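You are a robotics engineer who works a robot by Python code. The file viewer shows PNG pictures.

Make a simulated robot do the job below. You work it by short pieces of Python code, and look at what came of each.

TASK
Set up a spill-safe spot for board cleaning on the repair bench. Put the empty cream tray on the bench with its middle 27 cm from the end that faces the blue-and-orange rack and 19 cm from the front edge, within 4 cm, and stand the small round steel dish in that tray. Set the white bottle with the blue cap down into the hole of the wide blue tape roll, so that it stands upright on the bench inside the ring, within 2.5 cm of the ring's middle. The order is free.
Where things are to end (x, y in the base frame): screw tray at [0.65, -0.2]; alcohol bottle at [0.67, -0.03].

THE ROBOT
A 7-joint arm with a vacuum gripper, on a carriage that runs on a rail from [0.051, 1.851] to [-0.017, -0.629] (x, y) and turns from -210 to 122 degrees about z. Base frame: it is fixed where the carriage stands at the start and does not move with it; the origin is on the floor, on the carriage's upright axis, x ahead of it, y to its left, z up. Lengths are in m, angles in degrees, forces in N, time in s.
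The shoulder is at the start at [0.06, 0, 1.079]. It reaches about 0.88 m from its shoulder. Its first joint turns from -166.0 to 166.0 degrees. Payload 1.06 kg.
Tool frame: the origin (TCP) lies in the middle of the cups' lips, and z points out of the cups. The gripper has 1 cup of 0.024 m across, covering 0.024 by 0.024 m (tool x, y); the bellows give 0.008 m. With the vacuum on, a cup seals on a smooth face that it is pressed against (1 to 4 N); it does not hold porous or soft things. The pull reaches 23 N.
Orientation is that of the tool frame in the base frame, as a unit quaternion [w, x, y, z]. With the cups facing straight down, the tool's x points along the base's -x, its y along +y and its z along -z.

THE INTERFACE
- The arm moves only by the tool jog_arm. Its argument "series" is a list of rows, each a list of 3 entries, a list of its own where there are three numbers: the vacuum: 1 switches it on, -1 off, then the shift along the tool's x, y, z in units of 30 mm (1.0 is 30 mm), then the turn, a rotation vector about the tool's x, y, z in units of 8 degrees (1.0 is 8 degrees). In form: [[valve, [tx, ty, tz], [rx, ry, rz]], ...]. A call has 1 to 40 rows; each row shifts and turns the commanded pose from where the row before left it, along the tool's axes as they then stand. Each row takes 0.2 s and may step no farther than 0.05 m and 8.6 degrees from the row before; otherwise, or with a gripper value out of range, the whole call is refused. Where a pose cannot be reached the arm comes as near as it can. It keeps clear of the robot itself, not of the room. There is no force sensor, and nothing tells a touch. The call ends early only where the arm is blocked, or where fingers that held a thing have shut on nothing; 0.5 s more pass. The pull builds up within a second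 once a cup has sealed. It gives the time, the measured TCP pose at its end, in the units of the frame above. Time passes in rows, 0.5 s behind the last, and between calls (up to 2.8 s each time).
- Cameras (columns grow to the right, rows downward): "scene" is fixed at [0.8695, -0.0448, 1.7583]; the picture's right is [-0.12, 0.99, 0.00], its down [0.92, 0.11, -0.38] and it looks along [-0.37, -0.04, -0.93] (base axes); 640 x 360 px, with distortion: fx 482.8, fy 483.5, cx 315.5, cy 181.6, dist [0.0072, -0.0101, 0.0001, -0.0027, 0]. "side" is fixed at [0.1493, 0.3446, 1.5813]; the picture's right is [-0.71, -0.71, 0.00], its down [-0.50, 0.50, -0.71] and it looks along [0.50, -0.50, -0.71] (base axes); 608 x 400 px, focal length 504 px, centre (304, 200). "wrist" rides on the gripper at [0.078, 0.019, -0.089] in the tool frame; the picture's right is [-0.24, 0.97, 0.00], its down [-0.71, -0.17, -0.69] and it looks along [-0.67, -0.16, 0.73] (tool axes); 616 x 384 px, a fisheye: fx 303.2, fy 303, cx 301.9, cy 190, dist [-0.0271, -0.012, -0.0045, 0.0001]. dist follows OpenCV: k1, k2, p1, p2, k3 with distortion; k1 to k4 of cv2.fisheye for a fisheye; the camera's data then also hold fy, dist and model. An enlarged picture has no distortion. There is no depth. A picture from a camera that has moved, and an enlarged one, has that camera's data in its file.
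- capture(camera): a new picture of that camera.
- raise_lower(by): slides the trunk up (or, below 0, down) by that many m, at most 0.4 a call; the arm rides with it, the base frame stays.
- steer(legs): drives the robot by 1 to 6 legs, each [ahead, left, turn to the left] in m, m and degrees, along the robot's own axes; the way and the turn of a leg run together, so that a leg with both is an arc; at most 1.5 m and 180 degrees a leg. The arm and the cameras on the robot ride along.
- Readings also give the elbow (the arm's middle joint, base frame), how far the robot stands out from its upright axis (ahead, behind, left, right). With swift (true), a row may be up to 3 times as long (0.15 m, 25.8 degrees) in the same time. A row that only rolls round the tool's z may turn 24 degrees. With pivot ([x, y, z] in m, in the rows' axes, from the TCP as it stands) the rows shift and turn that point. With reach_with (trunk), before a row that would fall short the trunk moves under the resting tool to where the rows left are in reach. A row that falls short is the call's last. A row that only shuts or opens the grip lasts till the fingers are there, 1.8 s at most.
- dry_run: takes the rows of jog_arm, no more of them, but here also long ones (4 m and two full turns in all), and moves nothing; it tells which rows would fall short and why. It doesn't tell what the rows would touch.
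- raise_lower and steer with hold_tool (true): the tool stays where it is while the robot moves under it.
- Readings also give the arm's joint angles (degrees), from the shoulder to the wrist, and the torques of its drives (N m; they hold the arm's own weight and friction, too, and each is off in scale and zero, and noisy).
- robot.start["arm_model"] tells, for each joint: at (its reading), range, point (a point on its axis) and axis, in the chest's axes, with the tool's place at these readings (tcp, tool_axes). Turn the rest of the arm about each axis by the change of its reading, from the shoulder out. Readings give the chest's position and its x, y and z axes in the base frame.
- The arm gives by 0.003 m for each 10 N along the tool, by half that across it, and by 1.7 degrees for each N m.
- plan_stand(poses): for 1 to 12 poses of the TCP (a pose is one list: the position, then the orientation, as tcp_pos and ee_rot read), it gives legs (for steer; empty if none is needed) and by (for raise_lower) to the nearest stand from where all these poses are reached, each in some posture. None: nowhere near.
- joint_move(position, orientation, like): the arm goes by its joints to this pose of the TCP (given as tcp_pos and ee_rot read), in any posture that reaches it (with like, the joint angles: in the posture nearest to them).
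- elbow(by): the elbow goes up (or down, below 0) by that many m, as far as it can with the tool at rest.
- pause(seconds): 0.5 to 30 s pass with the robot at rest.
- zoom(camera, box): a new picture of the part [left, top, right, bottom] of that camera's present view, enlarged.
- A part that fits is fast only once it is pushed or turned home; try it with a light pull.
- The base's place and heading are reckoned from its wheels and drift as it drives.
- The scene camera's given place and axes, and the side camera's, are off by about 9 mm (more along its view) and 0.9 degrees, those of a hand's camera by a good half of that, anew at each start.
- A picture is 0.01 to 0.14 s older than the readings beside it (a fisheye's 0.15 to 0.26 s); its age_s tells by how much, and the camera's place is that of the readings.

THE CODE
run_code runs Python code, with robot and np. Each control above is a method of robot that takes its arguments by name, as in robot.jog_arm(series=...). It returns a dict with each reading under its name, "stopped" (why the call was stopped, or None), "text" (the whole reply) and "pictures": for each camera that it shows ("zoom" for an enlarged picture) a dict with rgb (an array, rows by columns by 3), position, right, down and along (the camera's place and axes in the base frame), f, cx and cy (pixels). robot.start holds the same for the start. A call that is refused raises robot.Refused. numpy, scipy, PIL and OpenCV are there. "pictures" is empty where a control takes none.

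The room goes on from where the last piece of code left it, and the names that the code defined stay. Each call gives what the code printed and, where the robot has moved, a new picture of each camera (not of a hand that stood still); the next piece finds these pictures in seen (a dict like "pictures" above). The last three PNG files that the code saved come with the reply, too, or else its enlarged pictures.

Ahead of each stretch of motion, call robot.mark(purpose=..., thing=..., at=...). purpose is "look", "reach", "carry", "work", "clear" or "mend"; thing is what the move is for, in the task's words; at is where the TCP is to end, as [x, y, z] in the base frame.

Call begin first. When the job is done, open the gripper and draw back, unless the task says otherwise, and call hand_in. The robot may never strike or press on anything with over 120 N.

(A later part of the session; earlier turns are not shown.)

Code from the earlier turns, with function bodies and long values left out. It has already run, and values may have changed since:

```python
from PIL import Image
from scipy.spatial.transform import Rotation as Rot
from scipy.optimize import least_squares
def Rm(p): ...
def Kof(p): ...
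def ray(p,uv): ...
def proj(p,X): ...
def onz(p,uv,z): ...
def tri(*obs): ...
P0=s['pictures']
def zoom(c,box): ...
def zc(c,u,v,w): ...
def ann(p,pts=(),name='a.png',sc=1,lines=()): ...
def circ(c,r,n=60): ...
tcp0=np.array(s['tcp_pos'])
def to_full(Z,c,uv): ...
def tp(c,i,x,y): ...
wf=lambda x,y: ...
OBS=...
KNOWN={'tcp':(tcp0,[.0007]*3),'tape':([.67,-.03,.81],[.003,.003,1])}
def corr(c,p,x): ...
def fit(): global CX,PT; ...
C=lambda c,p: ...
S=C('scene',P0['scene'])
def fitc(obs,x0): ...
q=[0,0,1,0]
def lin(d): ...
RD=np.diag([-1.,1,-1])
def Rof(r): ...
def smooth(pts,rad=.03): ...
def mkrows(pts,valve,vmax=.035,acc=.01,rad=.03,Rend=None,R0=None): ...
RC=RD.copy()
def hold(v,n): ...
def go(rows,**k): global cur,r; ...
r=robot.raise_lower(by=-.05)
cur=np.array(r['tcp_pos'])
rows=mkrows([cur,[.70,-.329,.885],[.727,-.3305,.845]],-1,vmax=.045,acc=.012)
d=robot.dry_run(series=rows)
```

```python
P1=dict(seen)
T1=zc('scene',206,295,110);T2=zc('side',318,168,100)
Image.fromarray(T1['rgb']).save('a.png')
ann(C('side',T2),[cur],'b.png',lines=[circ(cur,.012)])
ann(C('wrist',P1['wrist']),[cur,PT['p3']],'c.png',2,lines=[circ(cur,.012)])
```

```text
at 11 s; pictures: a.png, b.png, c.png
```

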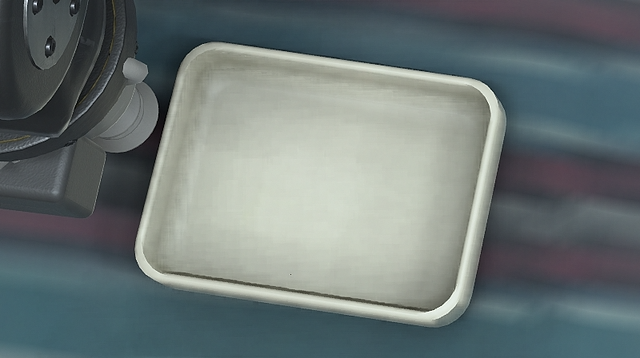

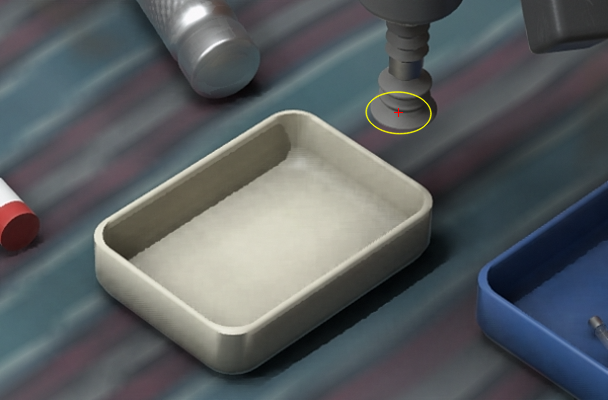

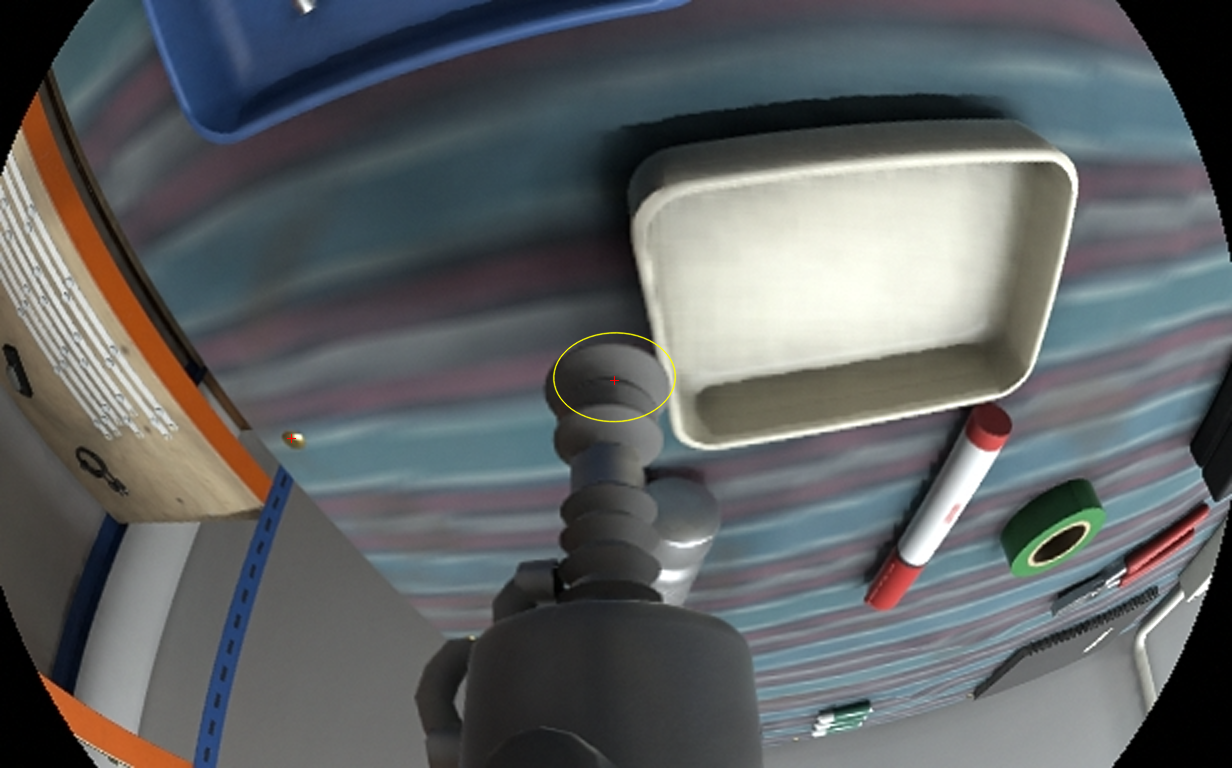

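```python
w2=lambda x,y:('wrist',P1['wrist'],((x+.5)/2-.5,(y+.5)/2-.5))
OBS['p3'].append(w2(294,440))
OBS['tcp1']=[('side',T2,(403,111)),('scene',T1,(120,118))];KNOWN['tcp1']=(cur+[0,0,.001],[.001,.001,.0012])
KNOWN['tcp']=(tcp0+[0,0,.001],[.001,.001,.0012])
for i,(a,b,c) in enumerate([((190,51),(431,199),(640,204)),((494,91),(233,332),(1070,163)),((448,314),(97,237),(1016,390)),((145,270),(293,112),(690,443))]):
    OBS['t%d'%i]=[('scene',T1,a),('side',T2,b),w2(*c)]
fit()
cs=np.array([PT['t%d'%i] for i in range(4)]);tray=cs.mean(0);print('tray',tray,np.linalg.norm(cs-np.roll(cs,1,0),axis=1))
t1=C('scene',T1)
print('near in/out',onz(t1,(345,66),.825),onz(t1,(345,58),.825),'far in/out',onz(t1,(295,291),.825),onz(t1,(295,299),.825))
e=onz(t1,(470,77),.825)-onz(t1,(218,42),.825);print('yaw',np.degrees(np.arctan2(-e[0],e[1])))
for x in (.726,.729,.732):
    print(x,robot.dry_run(series=mkrows([cur,[x,tray[1],.848],[x,tray[1],.797]],-1,rad=.015))['text'])
```

```text
p0 [ 0.587  -0.4531  0.801 ] [np.float64(0.4), np.float64(0.5), np.float64(0.3)]
p1 [ 0.5623 -0.105   0.8011] [np.float64(0.4), np.float64(0.1), np.float64(0.2)]
p2 [0.5711 0.1944 0.8008] [np.float64(0.2), np.float64(0.4), np.float64(0.6)]
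p3 [ 0.7667 -0.4577  0.801 ] [np.float64(0.3), np.float64(0.6), np.float64(0.1)]
corner [ 0.4888 -0.4648  0.7983] [np.float64(0.2), np.float64(0.5), np.float64(0.1)]
tape [ 0.6677 -0.0253  0.8265] [np.float64(1.0), np.float64(0.4), np.float64(0.9)]
cap [0.7054 0.1935 0.9176] [np.float64(0.2), np.float64(0.2)]
tcp [ 0.3128 -0.3036  1.0301] [np.float64(0.4), np.float64(0.3), np.float64(0.1)]
tcp1 [ 0.7264 -0.3295  0.8448] [np.float64(0.2), np.float64(0.7)]
t0 [ 0.6986 -0.3165  0.8256] [np.float64(1.3), np.float64(0.9), np.float64(0.4)]
t1 [ 0.701  -0.2139  0.8263] [np.float64(0.8), np.float64(0.5), np.float64(0.1)]
t2 [ 0.7745 -0.2161  0.8265] [np.float64(1.0), np.float64(2.1), np.float64(0.6)]
t3 [ 0.7714 -0.3173  0.825 ] [np.float64(0.7), np.float64(0.5), np.float64(0.1)]
[[ 0.0003 -0.0051 -0.0157  0.0096  0.0074 -0.0022]
 [-0.0006 -0.0022  0.0052 -0.0024  0.0006  0.0043]
 [-0.0002 -0.0027 -0.0019 -0.0028  0.      0.0062]] 20.506577692311645
sd [[0.0011 0.0011 0.0014]
 [0.001  0.001  0.0013]
 [0.0013 0.0015 0.0014]
 [0.0011 0.0013 0.0013]
 [0.0011 0.0012 0.0015]
 [0.0011 0.001  0.0015]
 [0.0015 0.0014 0.0019]]
tray [ 0.7364 -0.2659  0.8258] [0.0729 0.1026 0.0735 0.1013]
near in/out [ 0.6979 -0.2648  0.825 ] [ 0.6953 -0.2654  0.825 ] far in/out [ 0.7725 -0.2664  0.825 ] [ 0.775  -0.2659  0.825 ]
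yaw -1.1430144160656723
0.726 every row is in reach
0.729 every row is in reach
0.732 every row is in reach
at 11 s; pictures: scene, wrist, side
```

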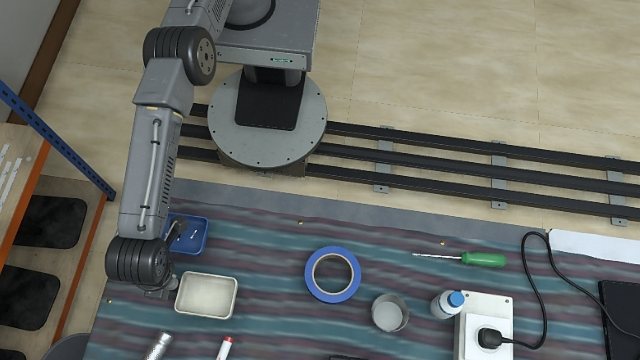

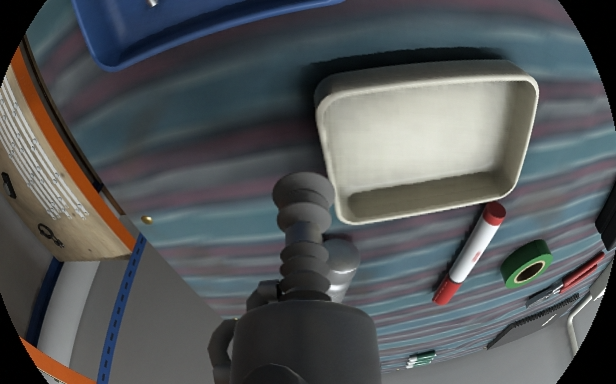

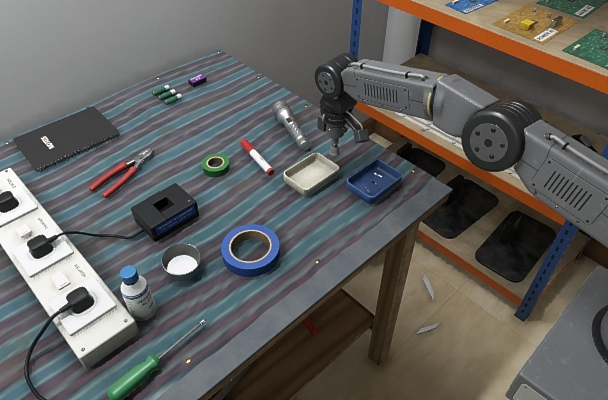

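```python
g=np.array([.7295,-.266,.7985])
robot.mark(purpose='reach',thing='empty cream tray',at=g.tolist())
rows=mkrows([cur,[g[0],g[1],.846],g],-1,vmax=.025,acc=.007,rad=.022)
rows[-1][0]=1
go(rows+hold(1,3))
G1=zc('side',312,168,100);ann(C('side',G1),[cur],'a.png',lines=[circ(cur,.012)])
```

```text
time: 13.6
tcp_pos: [0.7312, -0.2665, 0.8014]
ee_rot: [-0.001, 0.0, 1.0, 0.001]
joint angles: [-2.0, 83.9, 11.6, 17.0, -11.8, 79.5, 5.5]
joint torques: [0.05, -4.93, 0.88, 2.5, 0.15, 0.0, -0.11]
elbow: [0.3831, -0.2923, 1.0281]
joints allow a turn about the tool's z of: [170.0, -180.0]
trunk travel left (down, up): [-0.436, 0.154]
robot x, y, heading: [-0.0065, -0.3121, -0.0]
stands out: [0.782, 0.223, 2.375, 0.531]
chest position: [-0.0093, -0.3109, 1.0294]
chest axes: [[1.0, 0.0, 0.0001], [0.0, 1.0, 0.0], [-0.0001, 0.0, 1.0]]
at 14 s; pictures: scene, wrist, side, a.png
```

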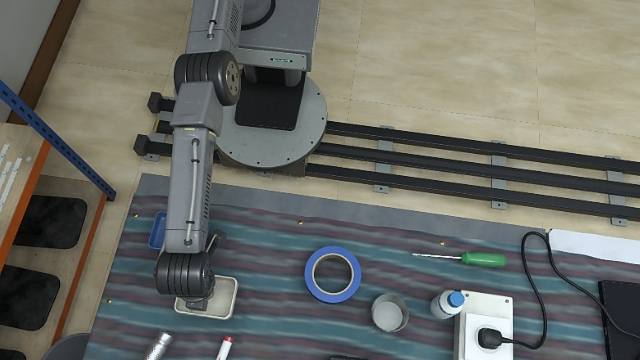

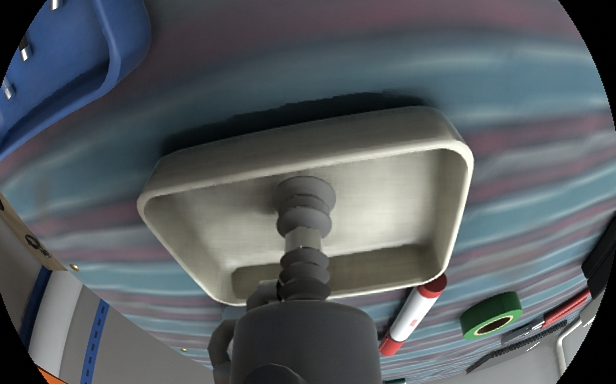

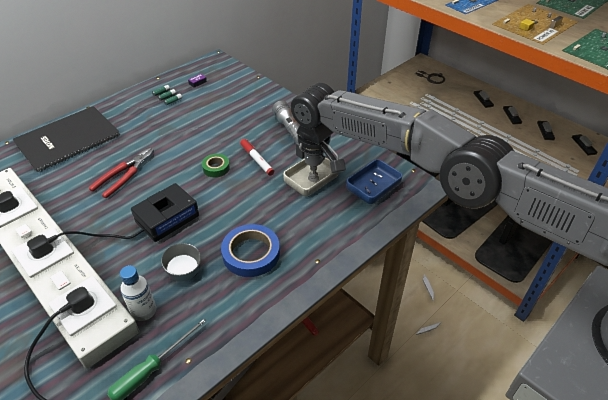

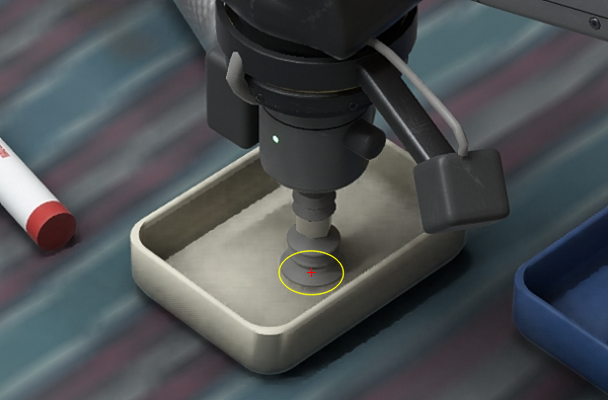

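```python
pl=np.array([.661,-.199,.804])
robot.mark(purpose='carry',thing='empty cream tray',at=pl.tolist())
go(mkrows([cur,[cur[0]-.003,cur[1]+.002,.84],[pl[0],pl[1],.84],[pl[0],pl[1],.818]],1,vmax=.025,acc=.007,rad=.02))
G1=zc('side',312,195,100);ann(C('side',G1),[cur],'a.png',lines=[circ(cur,.012)])
```

```text
time: 16.0
tcp_pos: [0.6607, -0.2008, 0.8166]
ee_rot: [-0.001, 0.0, 1.0, 0.001]
joint angles: [-3.4, 60.4, 13.3, 61.8, -13.5, 59.3, 17.0]
joint torques: [-0.05, -5.56, 0.7, 1.39, 0.11, 0.04, -0.1]
elbow: [0.3571, -0.2819, 1.163]
joints allow a turn about the tool's z of: [180.0, -210.0]
trunk travel left (down, up): [-0.436, 0.154]
robot x, y, heading: [-0.0065, -0.3121, -0.0]
stands out: [0.722, 0.223, 2.375, 0.531]
chest position: [-0.0077, -0.3105, 1.0289]
chest axes: [[1.0, 0.0, -0.0001], [0.0, 1.0, 0.0], [0.0001, 0.0, 1.0]]
at 16 s; pictures: scene, wrist, side, a.png
```

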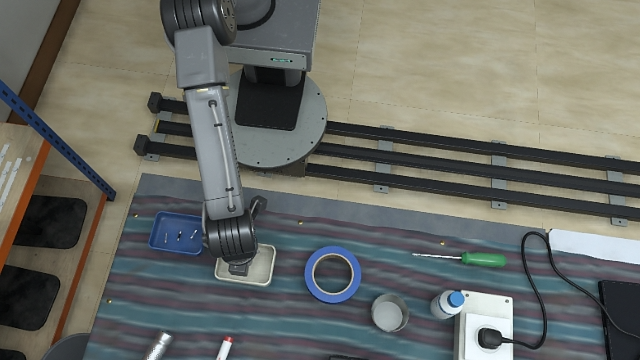

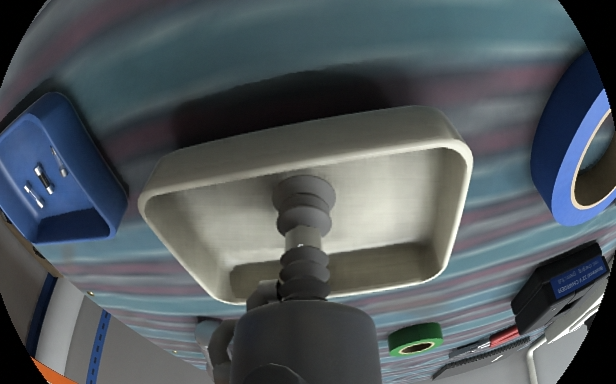

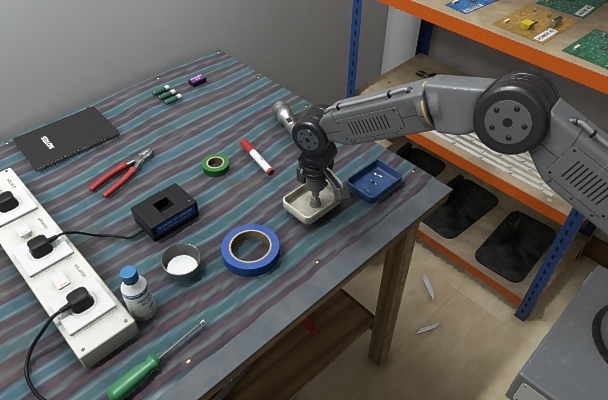

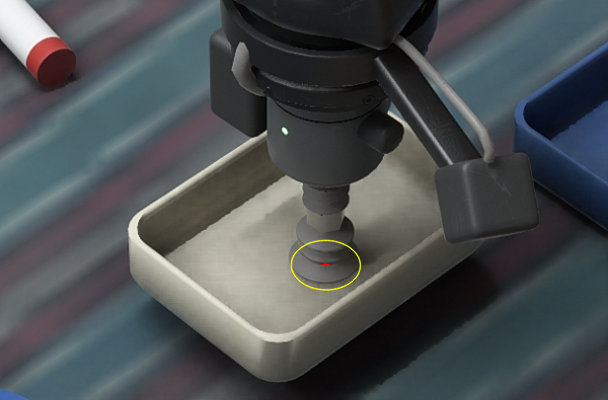

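```python
pl=np.array([cur[0],cur[1],.8012])
robot.mark(purpose='carry',thing='empty cream tray',at=pl.tolist())
go(mkrows([cur,pl],1,vmax=.008,acc=.005))
up=cur+[0,0,.065]
robot.mark(purpose='clear',thing='empty cream tray',at=up.tolist())
go(hold(-1,3)+mkrows([cur,up],-1,vmax=.025,acc=.007))
```

```text
time: 17.1
tcp_pos: [0.6614, -0.1989, 0.802]
ee_rot: [-0.001, 0.0, 1.0, 0.0]
joint angles: [-3.6, 61.8, 13.0, 61.6, -13.6, 58.1, 17.1]
joint torques: [-0.34, -4.92, 0.76, 1.58, 0.16, 0.0, -0.08]
elbow: [0.3605, -0.2846, 1.1528]
joints allow a turn about the tool's z of: [180.0, -210.0]
trunk travel left (down, up): [-0.436, 0.154]
robot x, y, heading: [-0.0065, -0.3121, -0.0]
stands out: [0.722, 0.223, 2.375, 0.531]
chest position: [-0.0079, -0.3106, 1.029]
chest axes: [[1.0, 0.0, 0.0001], [0.0, 1.0, 0.0], [-0.0001, 0.0, 1.0]]
time: 19.7
tcp_pos: [0.6603, -0.1995, 0.866]
ee_rot: [-0.001, 0.0, 1.0, 0.0]
joint angles: [-3.3, 55.8, 13.5, 61.8, -12.5, 63.8, 16.6]
joint torques: [0.44, -18.84, 2.13, -4.88, 0.14, 0.09, -0.11]
elbow: [0.3428, -0.2844, 1.1874]
joints allow a turn about the tool's z of: [180.0, -210.0]
trunk travel left (down, up): [-0.436, 0.154]
robot x, y, heading: [-0.0065, -0.3121, -0.0]
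stands out: [0.719, 0.223, 2.375, 0.531]
chest position: [-0.0079, -0.3105, 1.0289]
chest axes: [[1.0, 0.0, 0.0001], [0.0, 1.0, 0.0], [-0.0001, 0.0, 1.0]]
at 20 s; pictures: scene, wrist, side
```

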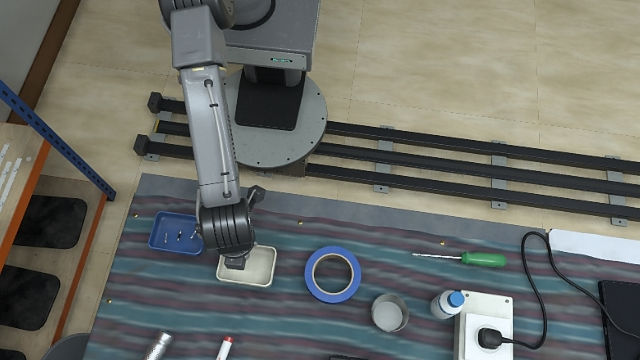

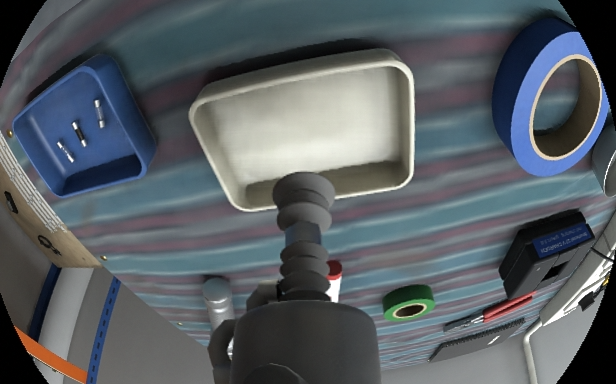

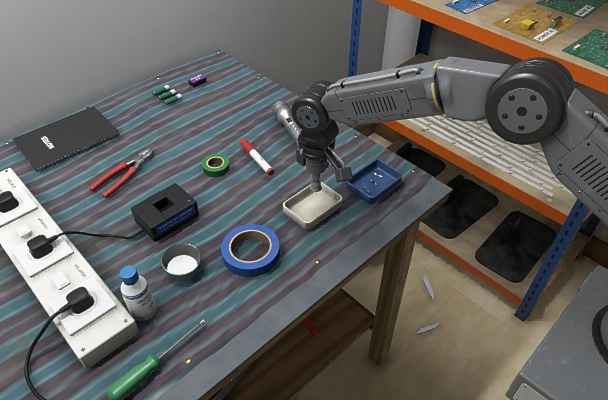

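```python
P2=dict(seen);cur2=cur.copy()
robot.mark(purpose='reach',thing='small round steel dish',at=[.73,.089,.803])
r=robot.steer(legs=[[.01,.365,0]],hold_tool=True);print(r['text']);cur=np.array(r['tcp_pos'])
G1=zc('side',312,195,100);ann(C('side',G1),[cur],'a.png',lines=[circ(cur,.012)])
D1=zc('scene',390,313,106);D2=zc('side',181,262,100)
d1,d2=C('scene',D1),C('side',D2)
rim=fitc([(d1,[(205,178),(318,66),(434,182),(322,295)]),(d2,[(185,192),(310,90),(425,178),(300,282)])],[.73,.09,.83,.035]);print('rim',rim)
bot=fitc([(d1,[(222,198),(306,112),(395,203),(310,287)]),(d2,[(221,240),(318,162),(403,215),(250,186),(380,181)])],[.73,.09,.8,.03]);print('bot',bot)
ann(d1,[], 'b.png',lines=[circ(rim[0][:3],rim[0][3]),circ(bot[0][:3],bot[0][3])])
ann(d2,[], 'c.png',lines=[circ(rim[0][:3],rim[0][3]),circ(bot[0][:3],bot[0][3])])
```

```text
time: 27.6
tcp_pos: [0.6595, -0.205, 0.8676]
ee_rot: [-0.001, 0.0, 1.0, 0.0]
joint angles: [27.4, 63.3, 10.9, 46.9, -10.4, 70.7, -18.9]
joint torques: [0.23, -19.98, 1.81, -5.2, 0.08, -0.03, -0.09]
elbow: [0.3441, -0.0863, 1.1472]
trunk travel left (down, up): [-0.436, 0.154]
robot x, y, heading: [0.0028, 0.0516, 0.1]
stands out: [0.708, 0.223, 2.014, 0.892]
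chest position: [0.0012, 0.0507, 1.0296]
chest axes: [[1.0, 0.0, 0.0002], [0.0, 1.0, -0.0001], [-0.0002, 0.0001, 1.0]]
rim (array([0.7301, 0.0892, 0.8346, 0.0363]), np.float64(0.0012593543765449591))
bot (array([0.7332, 0.0901, 0.8088, 0.0278]), np.float64(0.0009371883096004965))
at 28 s; pictures: scene, wrist, side, a.png, b.png, c.png
```

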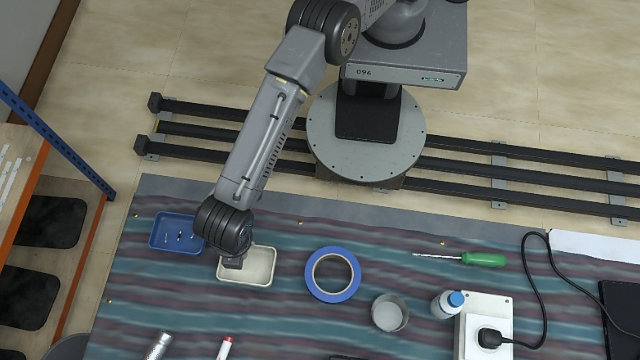

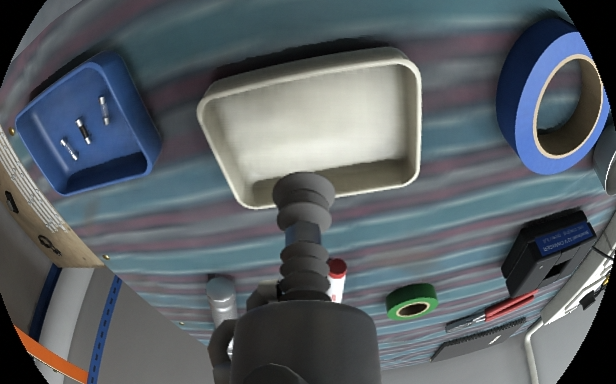

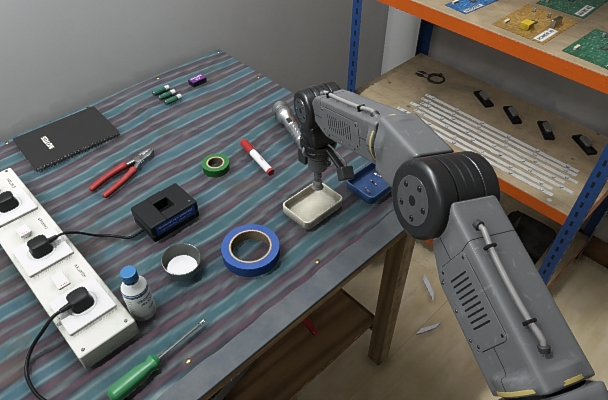

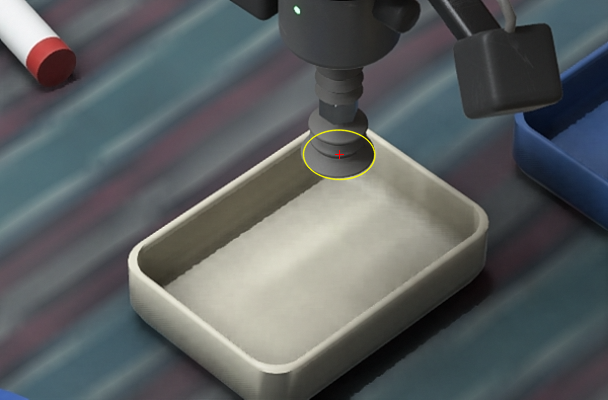

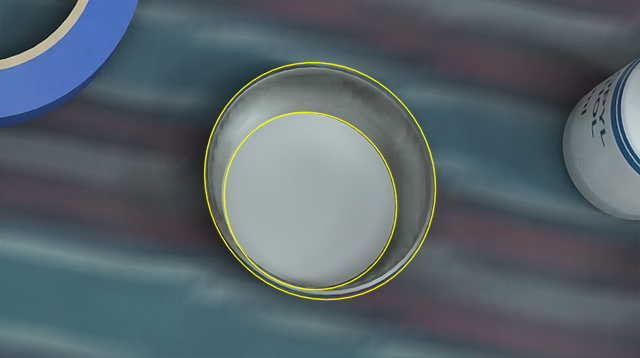

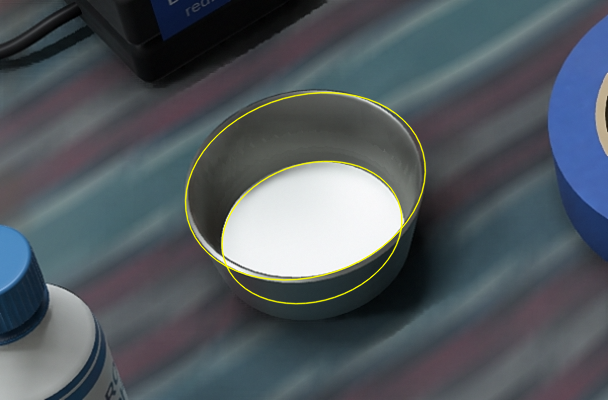

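```python
P3=dict(seen);cur3=cur.copy()
robot.mark(purpose='reach',thing='small round steel dish',at=[.73,.089,.804])
rows=mkrows([cur,[.722,.06,.868],[.730,.089,.852]],-1,vmax=.045,acc=.012)
d=robot.dry_run(series=rows+[lin([0,0,-.052])]);print(len(rows),d['text'])
if 'every row' in d['text']: go(rows)
```

```text
11 every row is in reach
time: 30.0
tcp_pos: [0.7302, 0.09, 0.8507]
ee_rot: [-0.001, 0.0, 1.0, 0.0]
joint angles: [-0.5, 71.3, 10.1, 33.9, -10.0, 75.4, 6.3]
joint torques: [0.5, -20.92, 1.6, -5.13, 0.1, 0.01, -0.07]
elbow: [0.3871, 0.0593, 1.1011]
joints allow a turn about the tool's z of: [170.0, -180.0]
trunk travel left (down, up): [-0.436, 0.154]
robot x, y, heading: [0.0028, 0.0517, 0.1]
stands out: [0.772, 0.223, 2.014, 0.892]
chest position: [0.0013, 0.0508, 1.0296]
chest axes: [[1.0, 0.0, 0.0], [0.0, 1.0, -0.0001], [0.0, 0.0001, 1.0]]
at 30 s; pictures: scene, wrist, side
```

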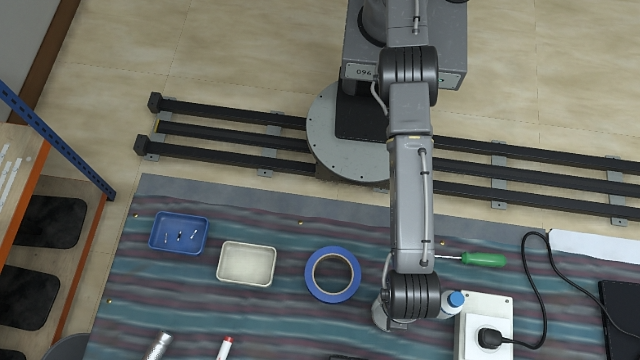

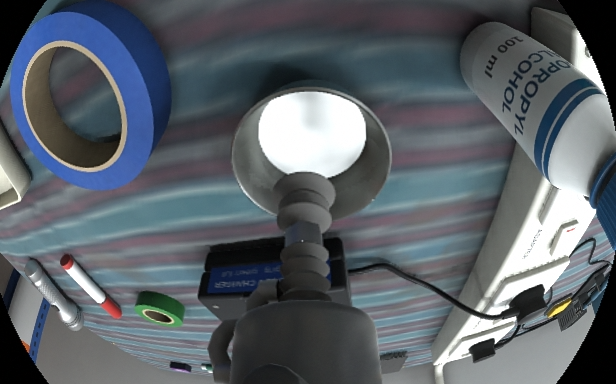

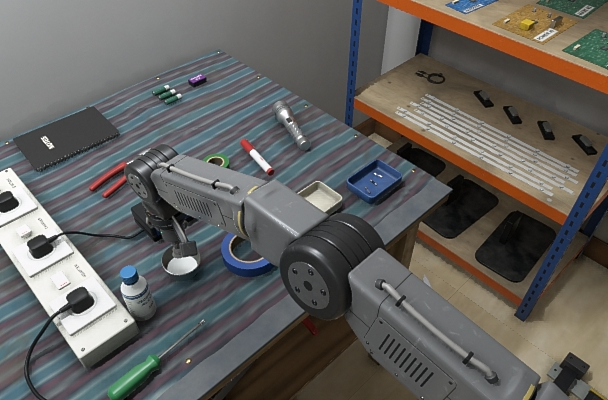

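```python
P4=dict(seen);cur4=cur.copy()
WD=zoom('wrist',[220,65,400,235]);wd=C('wrist',WD)
ann(wd,[], 'a.png',lines=[circ(rim[0][:3],rim[0][3]),circ(bot[0][:3],bot[0][3])])
Image.fromarray(WD['rgb']).save('b.png')
T3=zc('scene',247,264,110);Image.fromarray(T3['rgb']).save('c.png')
```

```text
at 30 s; pictures: a.png, b.png, c.png
```

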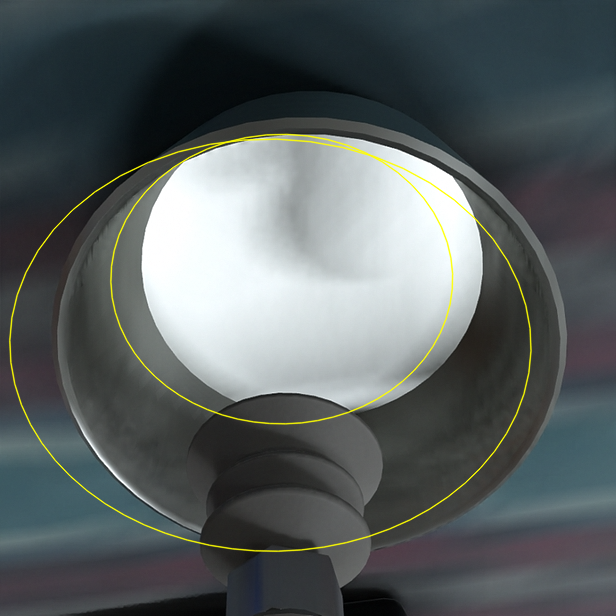

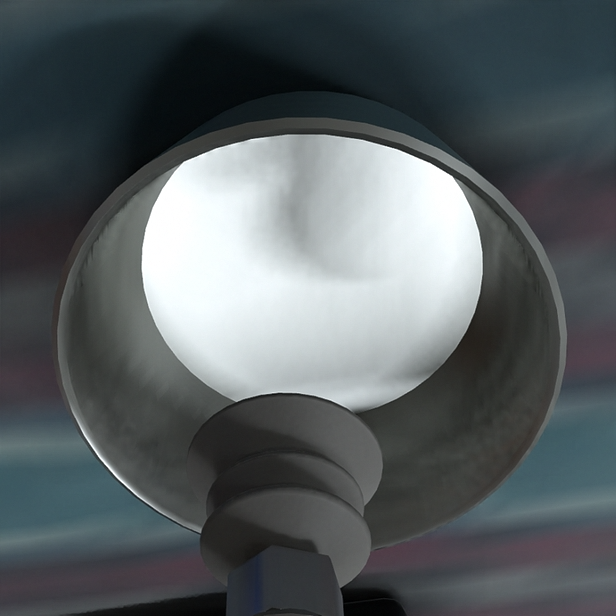

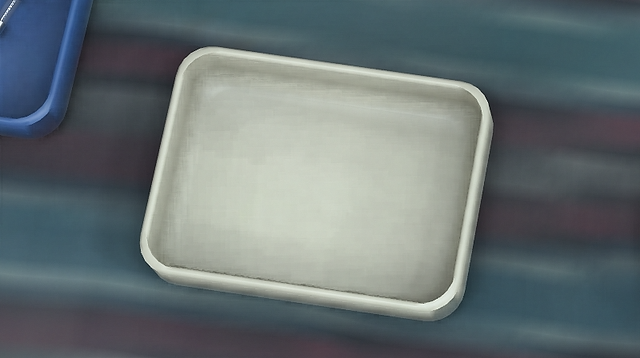

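```python
for P,c in ((P0,tcp0),(P1,KNOWN['tcp1'][0]-[0,0,.001]),(P2,cur2),(P3,cur3),(P4,cur4)):
    print(P['wrist']['position']-c,P['wrist']['along'],P['wrist']['right'])
print(WD['position']-cur)
lipuv=[(188,465),(285,393),(382,465),(210,421),(360,419),(246,399),(325,399),(375,492),(196,492)]
rimuv=[(53,330),(310,117),(566,330),(130,177),(490,183),(120,477),(490,484),(190,529),(400,541),(75,250),(545,250)]
botuv=[(142,260),(483,260),(172,178),(455,180),(200,378),(420,382),(160,325),(465,325),(360,410)]
for nm,w in (('raw',WD),('corr',wd)):
    def fr(L,rr,x0):
        so=least_squares(lambda x:[np.linalg.norm(onz(w,uv,x[2])[:2]-x[:2])-rr for uv in L],x0,x_scale=.01);return so.x,np.abs(so.fun).max()
    print(nm,'lip',fr(lipuv,.012,cur)[0]-cur,fr(lipuv,.0125,cur)[0]-cur,'rim',fr(rimuv,.0357,rim[0][:3]),'bot',fr(botuv,.0278,bot[0][:3]))
G2=zc('side',176,245,100);ann(C('side',G2),[cur],'a.png',lines=[circ(cur,.012)])
ringp=PT['tape']
ann(C('wrist',P4['wrist']),[cur],'b.png',2,lines=[circ(cur,.012),circ(ringp,.0376),circ([*PT['cap'][:2],.8],.021),circ(rim[0][:3],.0357)])
t3=C('scene',T3);tc=np.array([onz(t3,uv,.8258) for uv in [(190,55),(480,89),(446,304),(148,265)]]);print(tc,tc.mean(0))
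print('near in/out',onz(t3,(335,70),.8258),onz(t3,(335,62),.8258),'far in/out',onz(t3,(295,284),.8258),onz(t3,(295,292),.8258))
ann(C('wrist',P3['wrist']),list(tc)+[cur3,PT['p3'],PT['p0']],'c.png',2,lines=[circ(cur3,.012),circ(ringp,.0376)])
```

```text
[-0.0794  0.019   0.0871] [ 0.666  -0.1622 -0.7281] [ 0.2351  0.972  -0.0016]
[-0.0779  0.0175  0.0884] [ 0.6668 -0.1609 -0.7276] [0.2352 0.9719 0.0005]
[-0.0792  0.0188  0.0886] [ 0.6647 -0.1614 -0.7295] [ 0.2346  0.9721 -0.0013]
[-0.0772  0.0185  0.0873] [ 0.666  -0.1612 -0.7284] [ 0.2348  0.972  -0.0003]
[-0.0783  0.0199  0.0875] [ 0.6638 -0.1639 -0.7298] [ 0.235   0.972  -0.0046]
[-0.0783  0.0199  0.0875]
raw lip [0.0002 0.0014 0.0047] [0.0035 0.0007 0.0012] rim (array([0.7315, 0.0945, 0.837 ]), np.float64(0.0017410716916601912)) bot (array([0.7355, 0.0949, 0.8081]), np.float64(0.0008883247683679797))
corr lip [-0.0028  0.0019  0.0045] [0.0005 0.0012 0.0011] rim (array([0.7285, 0.0951, 0.8369]), np.float64(0.0018248589426872186)) bot (array([0.7327, 0.0955, 0.8081]), np.float64(0.0009233756473950062))
[[ 0.6294 -0.2494  0.8258]
 [ 0.6295 -0.1478  0.8258]
 [ 0.704  -0.1482  0.8258]
 [ 0.7028 -0.2498  0.8258]] [ 0.6664 -0.1988  0.8258]
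near in/out [ 0.6288 -0.1986  0.8258] [ 0.6259 -0.1991  0.8258] far in/out [ 0.7033 -0.1996  0.8258] [ 0.7059 -0.1991  0.8258]
at 30 s; pictures: a.png, b.png, c.png
```

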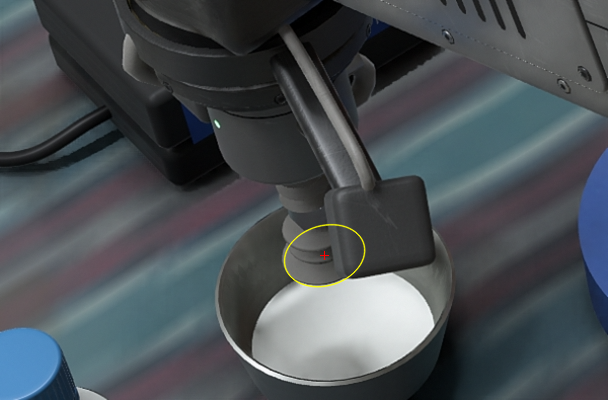

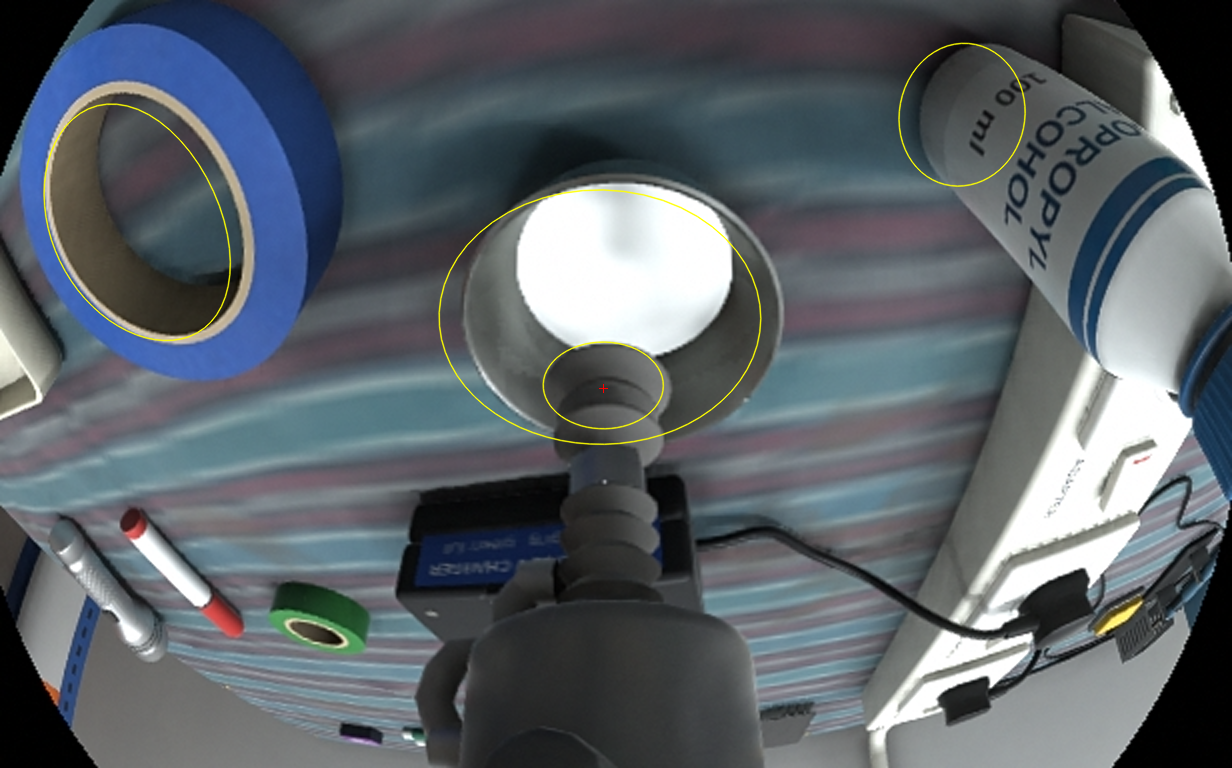

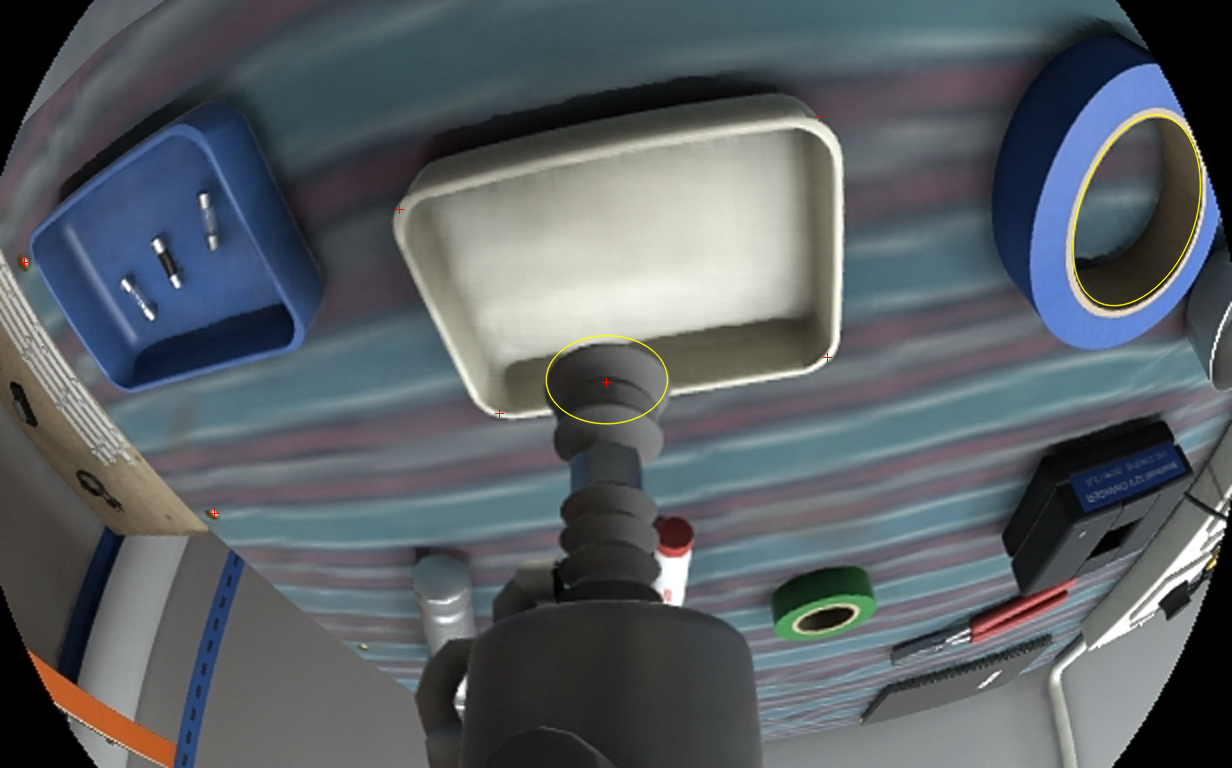

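```python
g=np.array([cur[0],cur[1]+.0035,.8035])
robot.mark(purpose='reach',thing='small round steel dish',at=g.tolist())
rows=mkrows([cur,[g[0],g[1],.83],g],-1,vmax=.016,acc=.005,rad=.01);rows[-1][0]=1
go(rows+hold(1,3))
WD2=zoom('wrist',[220,65,400,235]);WD3=zoom('wrist',[190,110,420,340])
G2=zc('side',176,245,100)
```

```text
time: 31.9
tcp_pos: [0.7307, 0.0916, 0.8047]
ee_rot: [0.0, 0.0, 1.0, 0.0]
joint angles: [-0.8, 75.6, 9.7, 33.0, -10.0, 71.8, 6.4]
joint torques: [0.22, -4.44, 0.49, 3.07, 0.08, 0.06, -0.11]
elbow: [0.3917, 0.0601, 1.0751]
joints allow a turn about the tool's z of: [170.0, -180.0]
trunk travel left (down, up): [-0.436, 0.154]
robot x, y, heading: [0.0028, 0.0517, 0.1]
stands out: [0.772, 0.223, 2.014, 0.892]
chest position: [0.0012, 0.0507, 1.0296]
chest axes: [[1.0, 0.0, 0.0002], [0.0, 1.0, 0.0], [-0.0002, 0.0, 1.0]]
at 32 s; pictures: scene, wrist, side, 075_zoom.png, 076_zoom.png, 077_zoom.png
```

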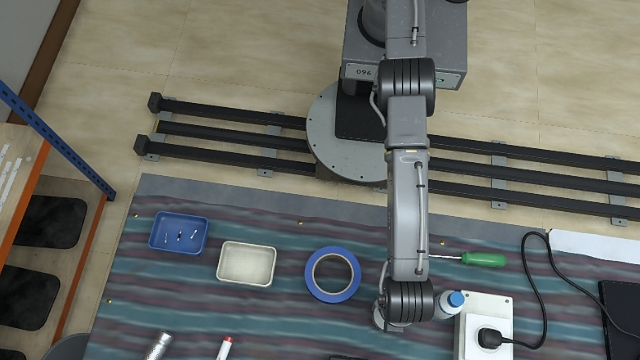

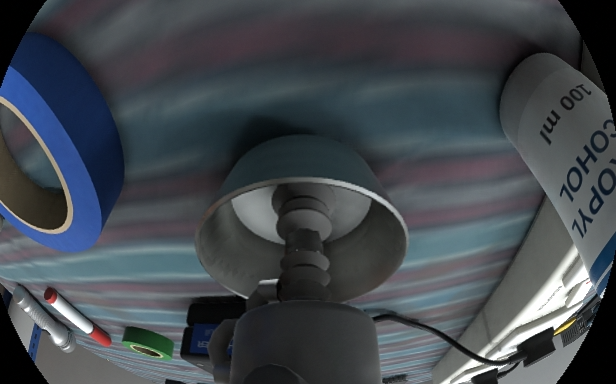

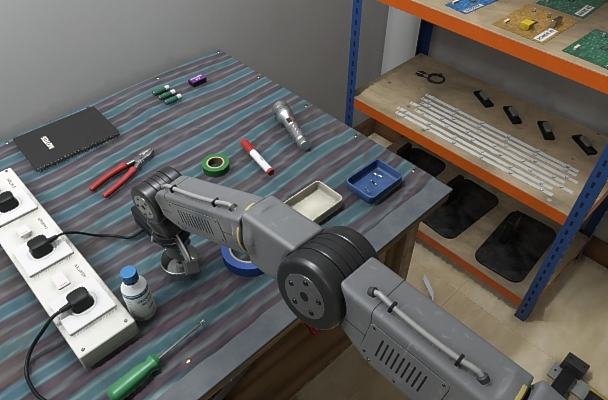

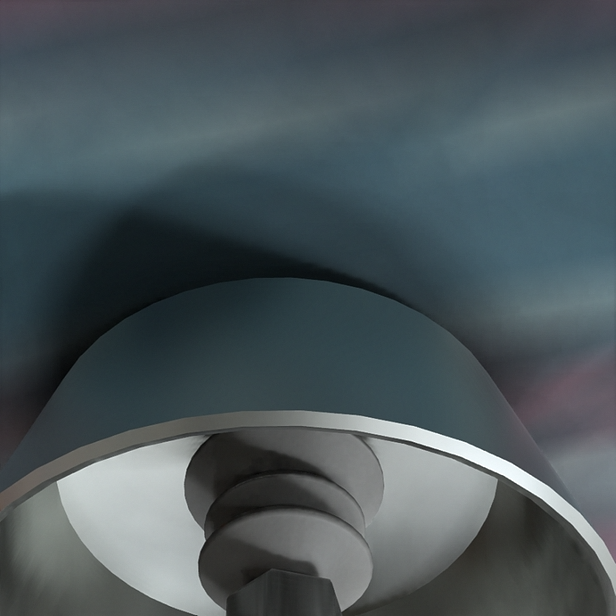

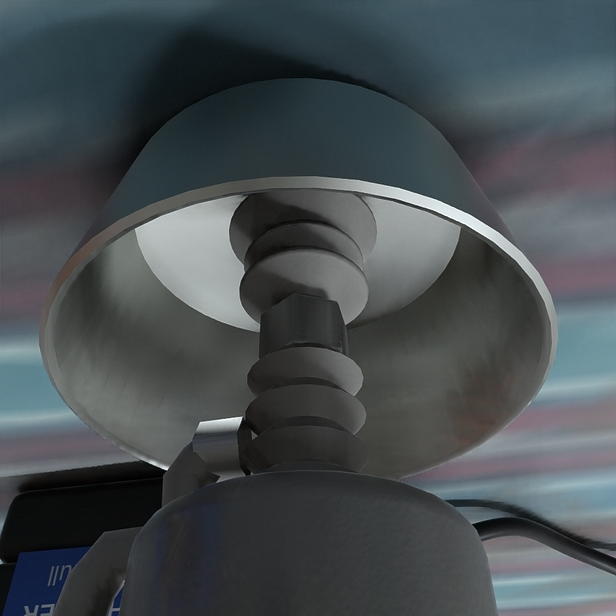

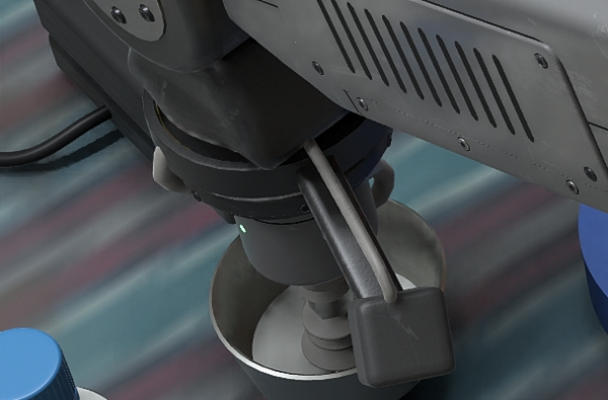

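```python
cur5=cur.copy();P5=dict(seen)
pl=np.array([.6665,-.199,.806])
robot.mark(purpose='carry',thing='small round steel dish',at=pl.tolist())
rows=mkrows([cur,[cur[0]-.002,cur[1],.864],[pl[0],pl[1],.864],[pl[0],pl[1],.838]],1,vmax=.035,acc=.008,rad=.03)
go(rows)
WD4=zoom('wrist',[190,110,420,340]);WD5=zoom('wrist',[150,50,460,320])
G3=zc('side',312,195,100)
```

```text
time: 35.4
tcp_pos: [0.6664, -0.1963, 0.8358]
ee_rot: [-0.001, 0.0, 1.0, -0.001]
joint angles: [25.4, 66.3, 8.3, 45.6, -8.3, 68.6, -19.0]
joint torques: [0.18, -6.26, 0.59, 1.52, 0.09, -0.03, -0.05]
elbow: [0.3492, -0.0831, 1.1277]
joints allow a turn about the tool's z of: [200.0, -160.0]
trunk travel left (down, up): [-0.436, 0.154]
robot x, y, heading: [0.0028, 0.0517, 0.1]
stands out: [0.715, 0.223, 2.014, 0.892]
chest position: [0.0015, 0.0506, 1.0296]
chest axes: [[1.0, 0.0, -0.0002], [0.0, 1.0, 0.0001], [0.0002, -0.0001, 1.0]]
at 35 s; pictures: scene, wrist, side, 080_zoom.png, 081_zoom.png, 082_zoom.png
```

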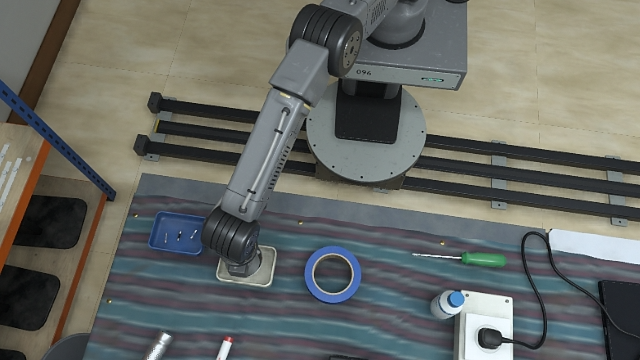

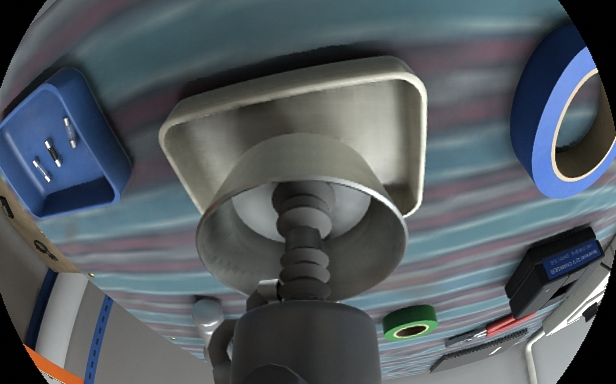

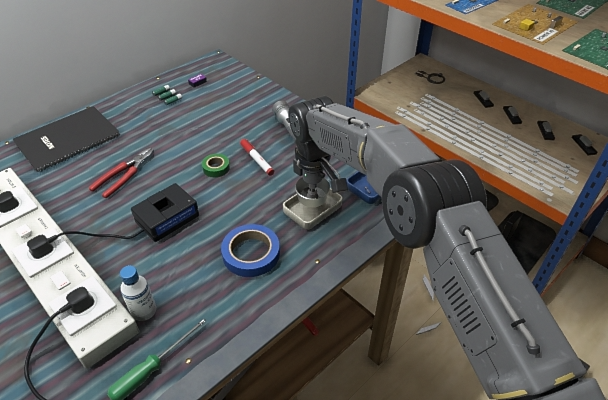

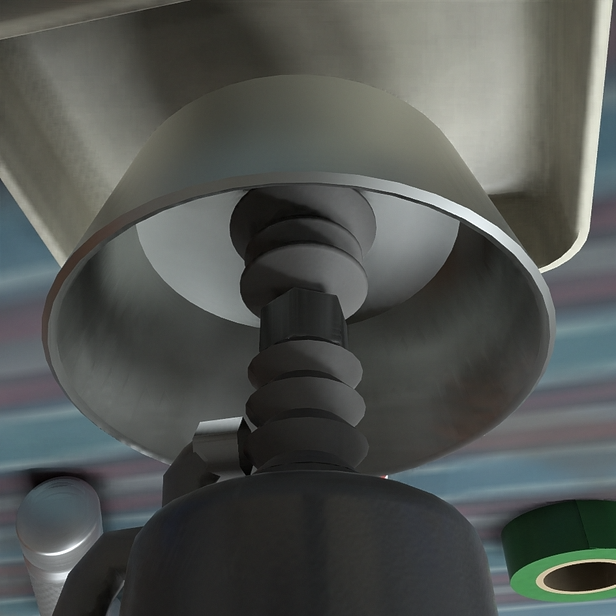

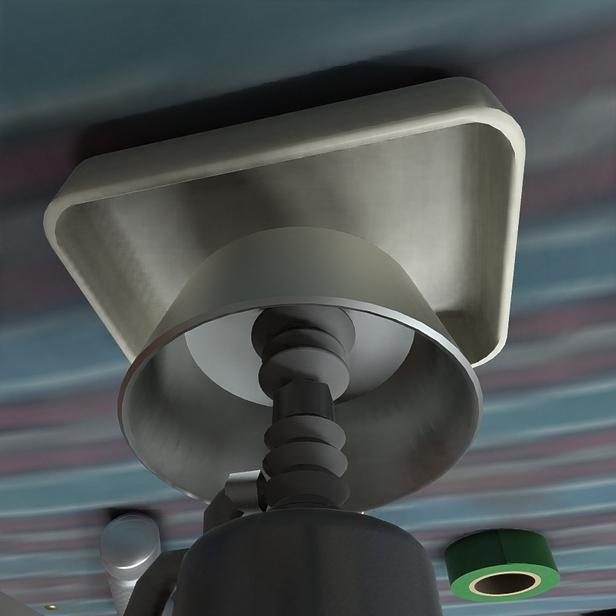

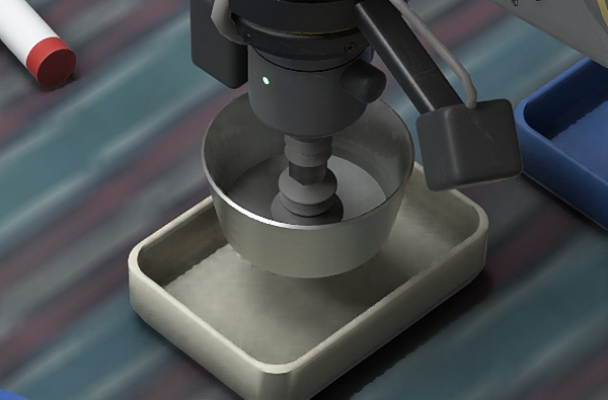

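```python
w=C('wrist',WD5)
def fr(w,L,rr,x0):
    so=least_squares(lambda x:[np.linalg.norm(onz(w,uv,x[2])[:2]-x[:2])-rr for uv in L],x0,x_scale=.01);return so.x,np.abs(so.fun).max()
w4=C('wrist',WD4)
ruv=[(42,320),(300,171),(556,320),(114,213),(490,222),(100,441),(160,469),(490,440),(420,469),(65,260),(538,265)]
for rr in (.035,.036): print('dish rim',fr(w4,ruv,rr,cur+[0,0,.03]))
print('dish floor',fr(w4,[(137,228),(160,275),(210,310),(258,324),(352,322),(410,296),(445,262),(459,225)],.0278,cur))
buv=[(298,75),(220,91),(170,124),(380,92),(430,125)]
for z in (.834,.836,.838):
    L=np.array([onz(w4,uv,z) for uv in buv]);print('base near',z,L[:,0].min())
print('tray near inner',[onz(w,uv,.8258) for uv in [(110,196),(270,165),(440,129)]])
print('tray corners',[onz(w,uv,.8258) for uv in [(50,213),(510,122),(496,351)]])
G4=zc('scene',247,264,110);Image.fromarray(G4['rgb']).save('a.png')
g3=C('side',G3)
print('side rim',fr(g3,[(202,152),(415,157),(305,229),(240,211),(385,203),(222,112)],.0355,cur+[0,0,.03]))
print('side tray',np.mean([onz(g3,uv,.8258) for uv in [(131,258),(486,226)]],axis=0))
print(fitc([(g3,[(202,152),(415,157),(305,229),(240,211),(385,203),(222,112)]),(w4,ruv)],[*cur[:2],.87,.035]))
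```

```text
dish rim (array([ 0.6628, -0.1978,  0.8726]), np.float64(0.0014723099027666511))
dish rim (array([ 0.665 , -0.1983,  0.871 ]), np.float64(0.0015143758996045281))
dish floor (array([ 0.6673, -0.1986,  0.8411]), np.float64(0.00022766005731346406))
base near 0.834 0.6410594648921345
base near 0.836 0.6398226974787111
base near 0.838 0.6385859300652877
tray near inner [array([ 0.6281, -0.2327,  0.8258]), array([ 0.6297, -0.1958,  0.8258]), array([ 0.6305, -0.1601,  0.8258])]
tray corners [array([ 0.6288, -0.2483,  0.8258]), array([ 0.6325, -0.1463,  0.8258]), array([ 0.7017, -0.1473,  0.8258])]
side rim (array([ 0.6661, -0.1968,  0.8692]), np.float64(0.0007965533735590155))
side tray [ 0.666  -0.1982  0.8258]
(array([ 0.6661, -0.1981,  0.8702,  0.0364]), np.float64(0.0015268809481842269))
at 35 s; pictures: a.png
```

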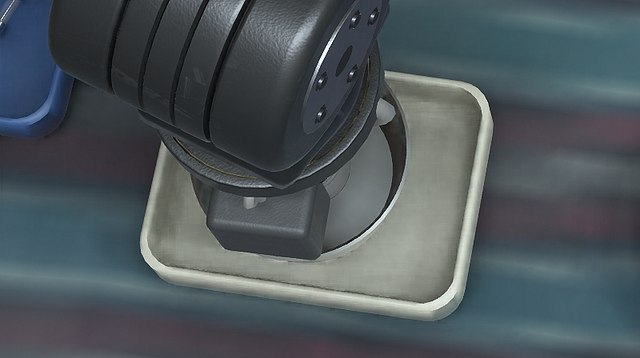

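```python
pl=np.array([cur[0],cur[1],.8035])
robot.mark(purpose='carry',thing='small round steel dish',at=pl.tolist())
go(mkrows([cur,pl],1,vmax=.010,acc=.004))
WD6=zoom('wrist',[190,110,420,340]);G3=zc('side',312,195,100)
```

```text
time: 36.7
tcp_pos: [0.6667, -0.1985, 0.8066]
ee_rot: [-0.001, 0.0, 1.0, -0.001]
joint angles: [25.4, 69.5, 8.0, 44.8, -8.4, 66.3, -19.1]
joint torques: [-0.53, -3.59, 0.69, 2.52, 0.13, 0.11, -0.09]
elbow: [0.3557, -0.0845, 1.1092]
joints allow a turn about the tool's z of: [210.0, -160.0]
trunk travel left (down, up): [-0.436, 0.154]
robot x, y, heading: [0.0028, 0.0517, 0.1]
stands out: [0.716, 0.223, 2.014, 0.892]
chest position: [0.0012, 0.0507, 1.0297]
chest axes: [[1.0, 0.0, 0.0002], [0.0, 1.0, 0.0], [-0.0002, 0.0, 1.0]]
at 37 s; pictures: scene, wrist, side, 086_zoom.png, 087_zoom.png
```

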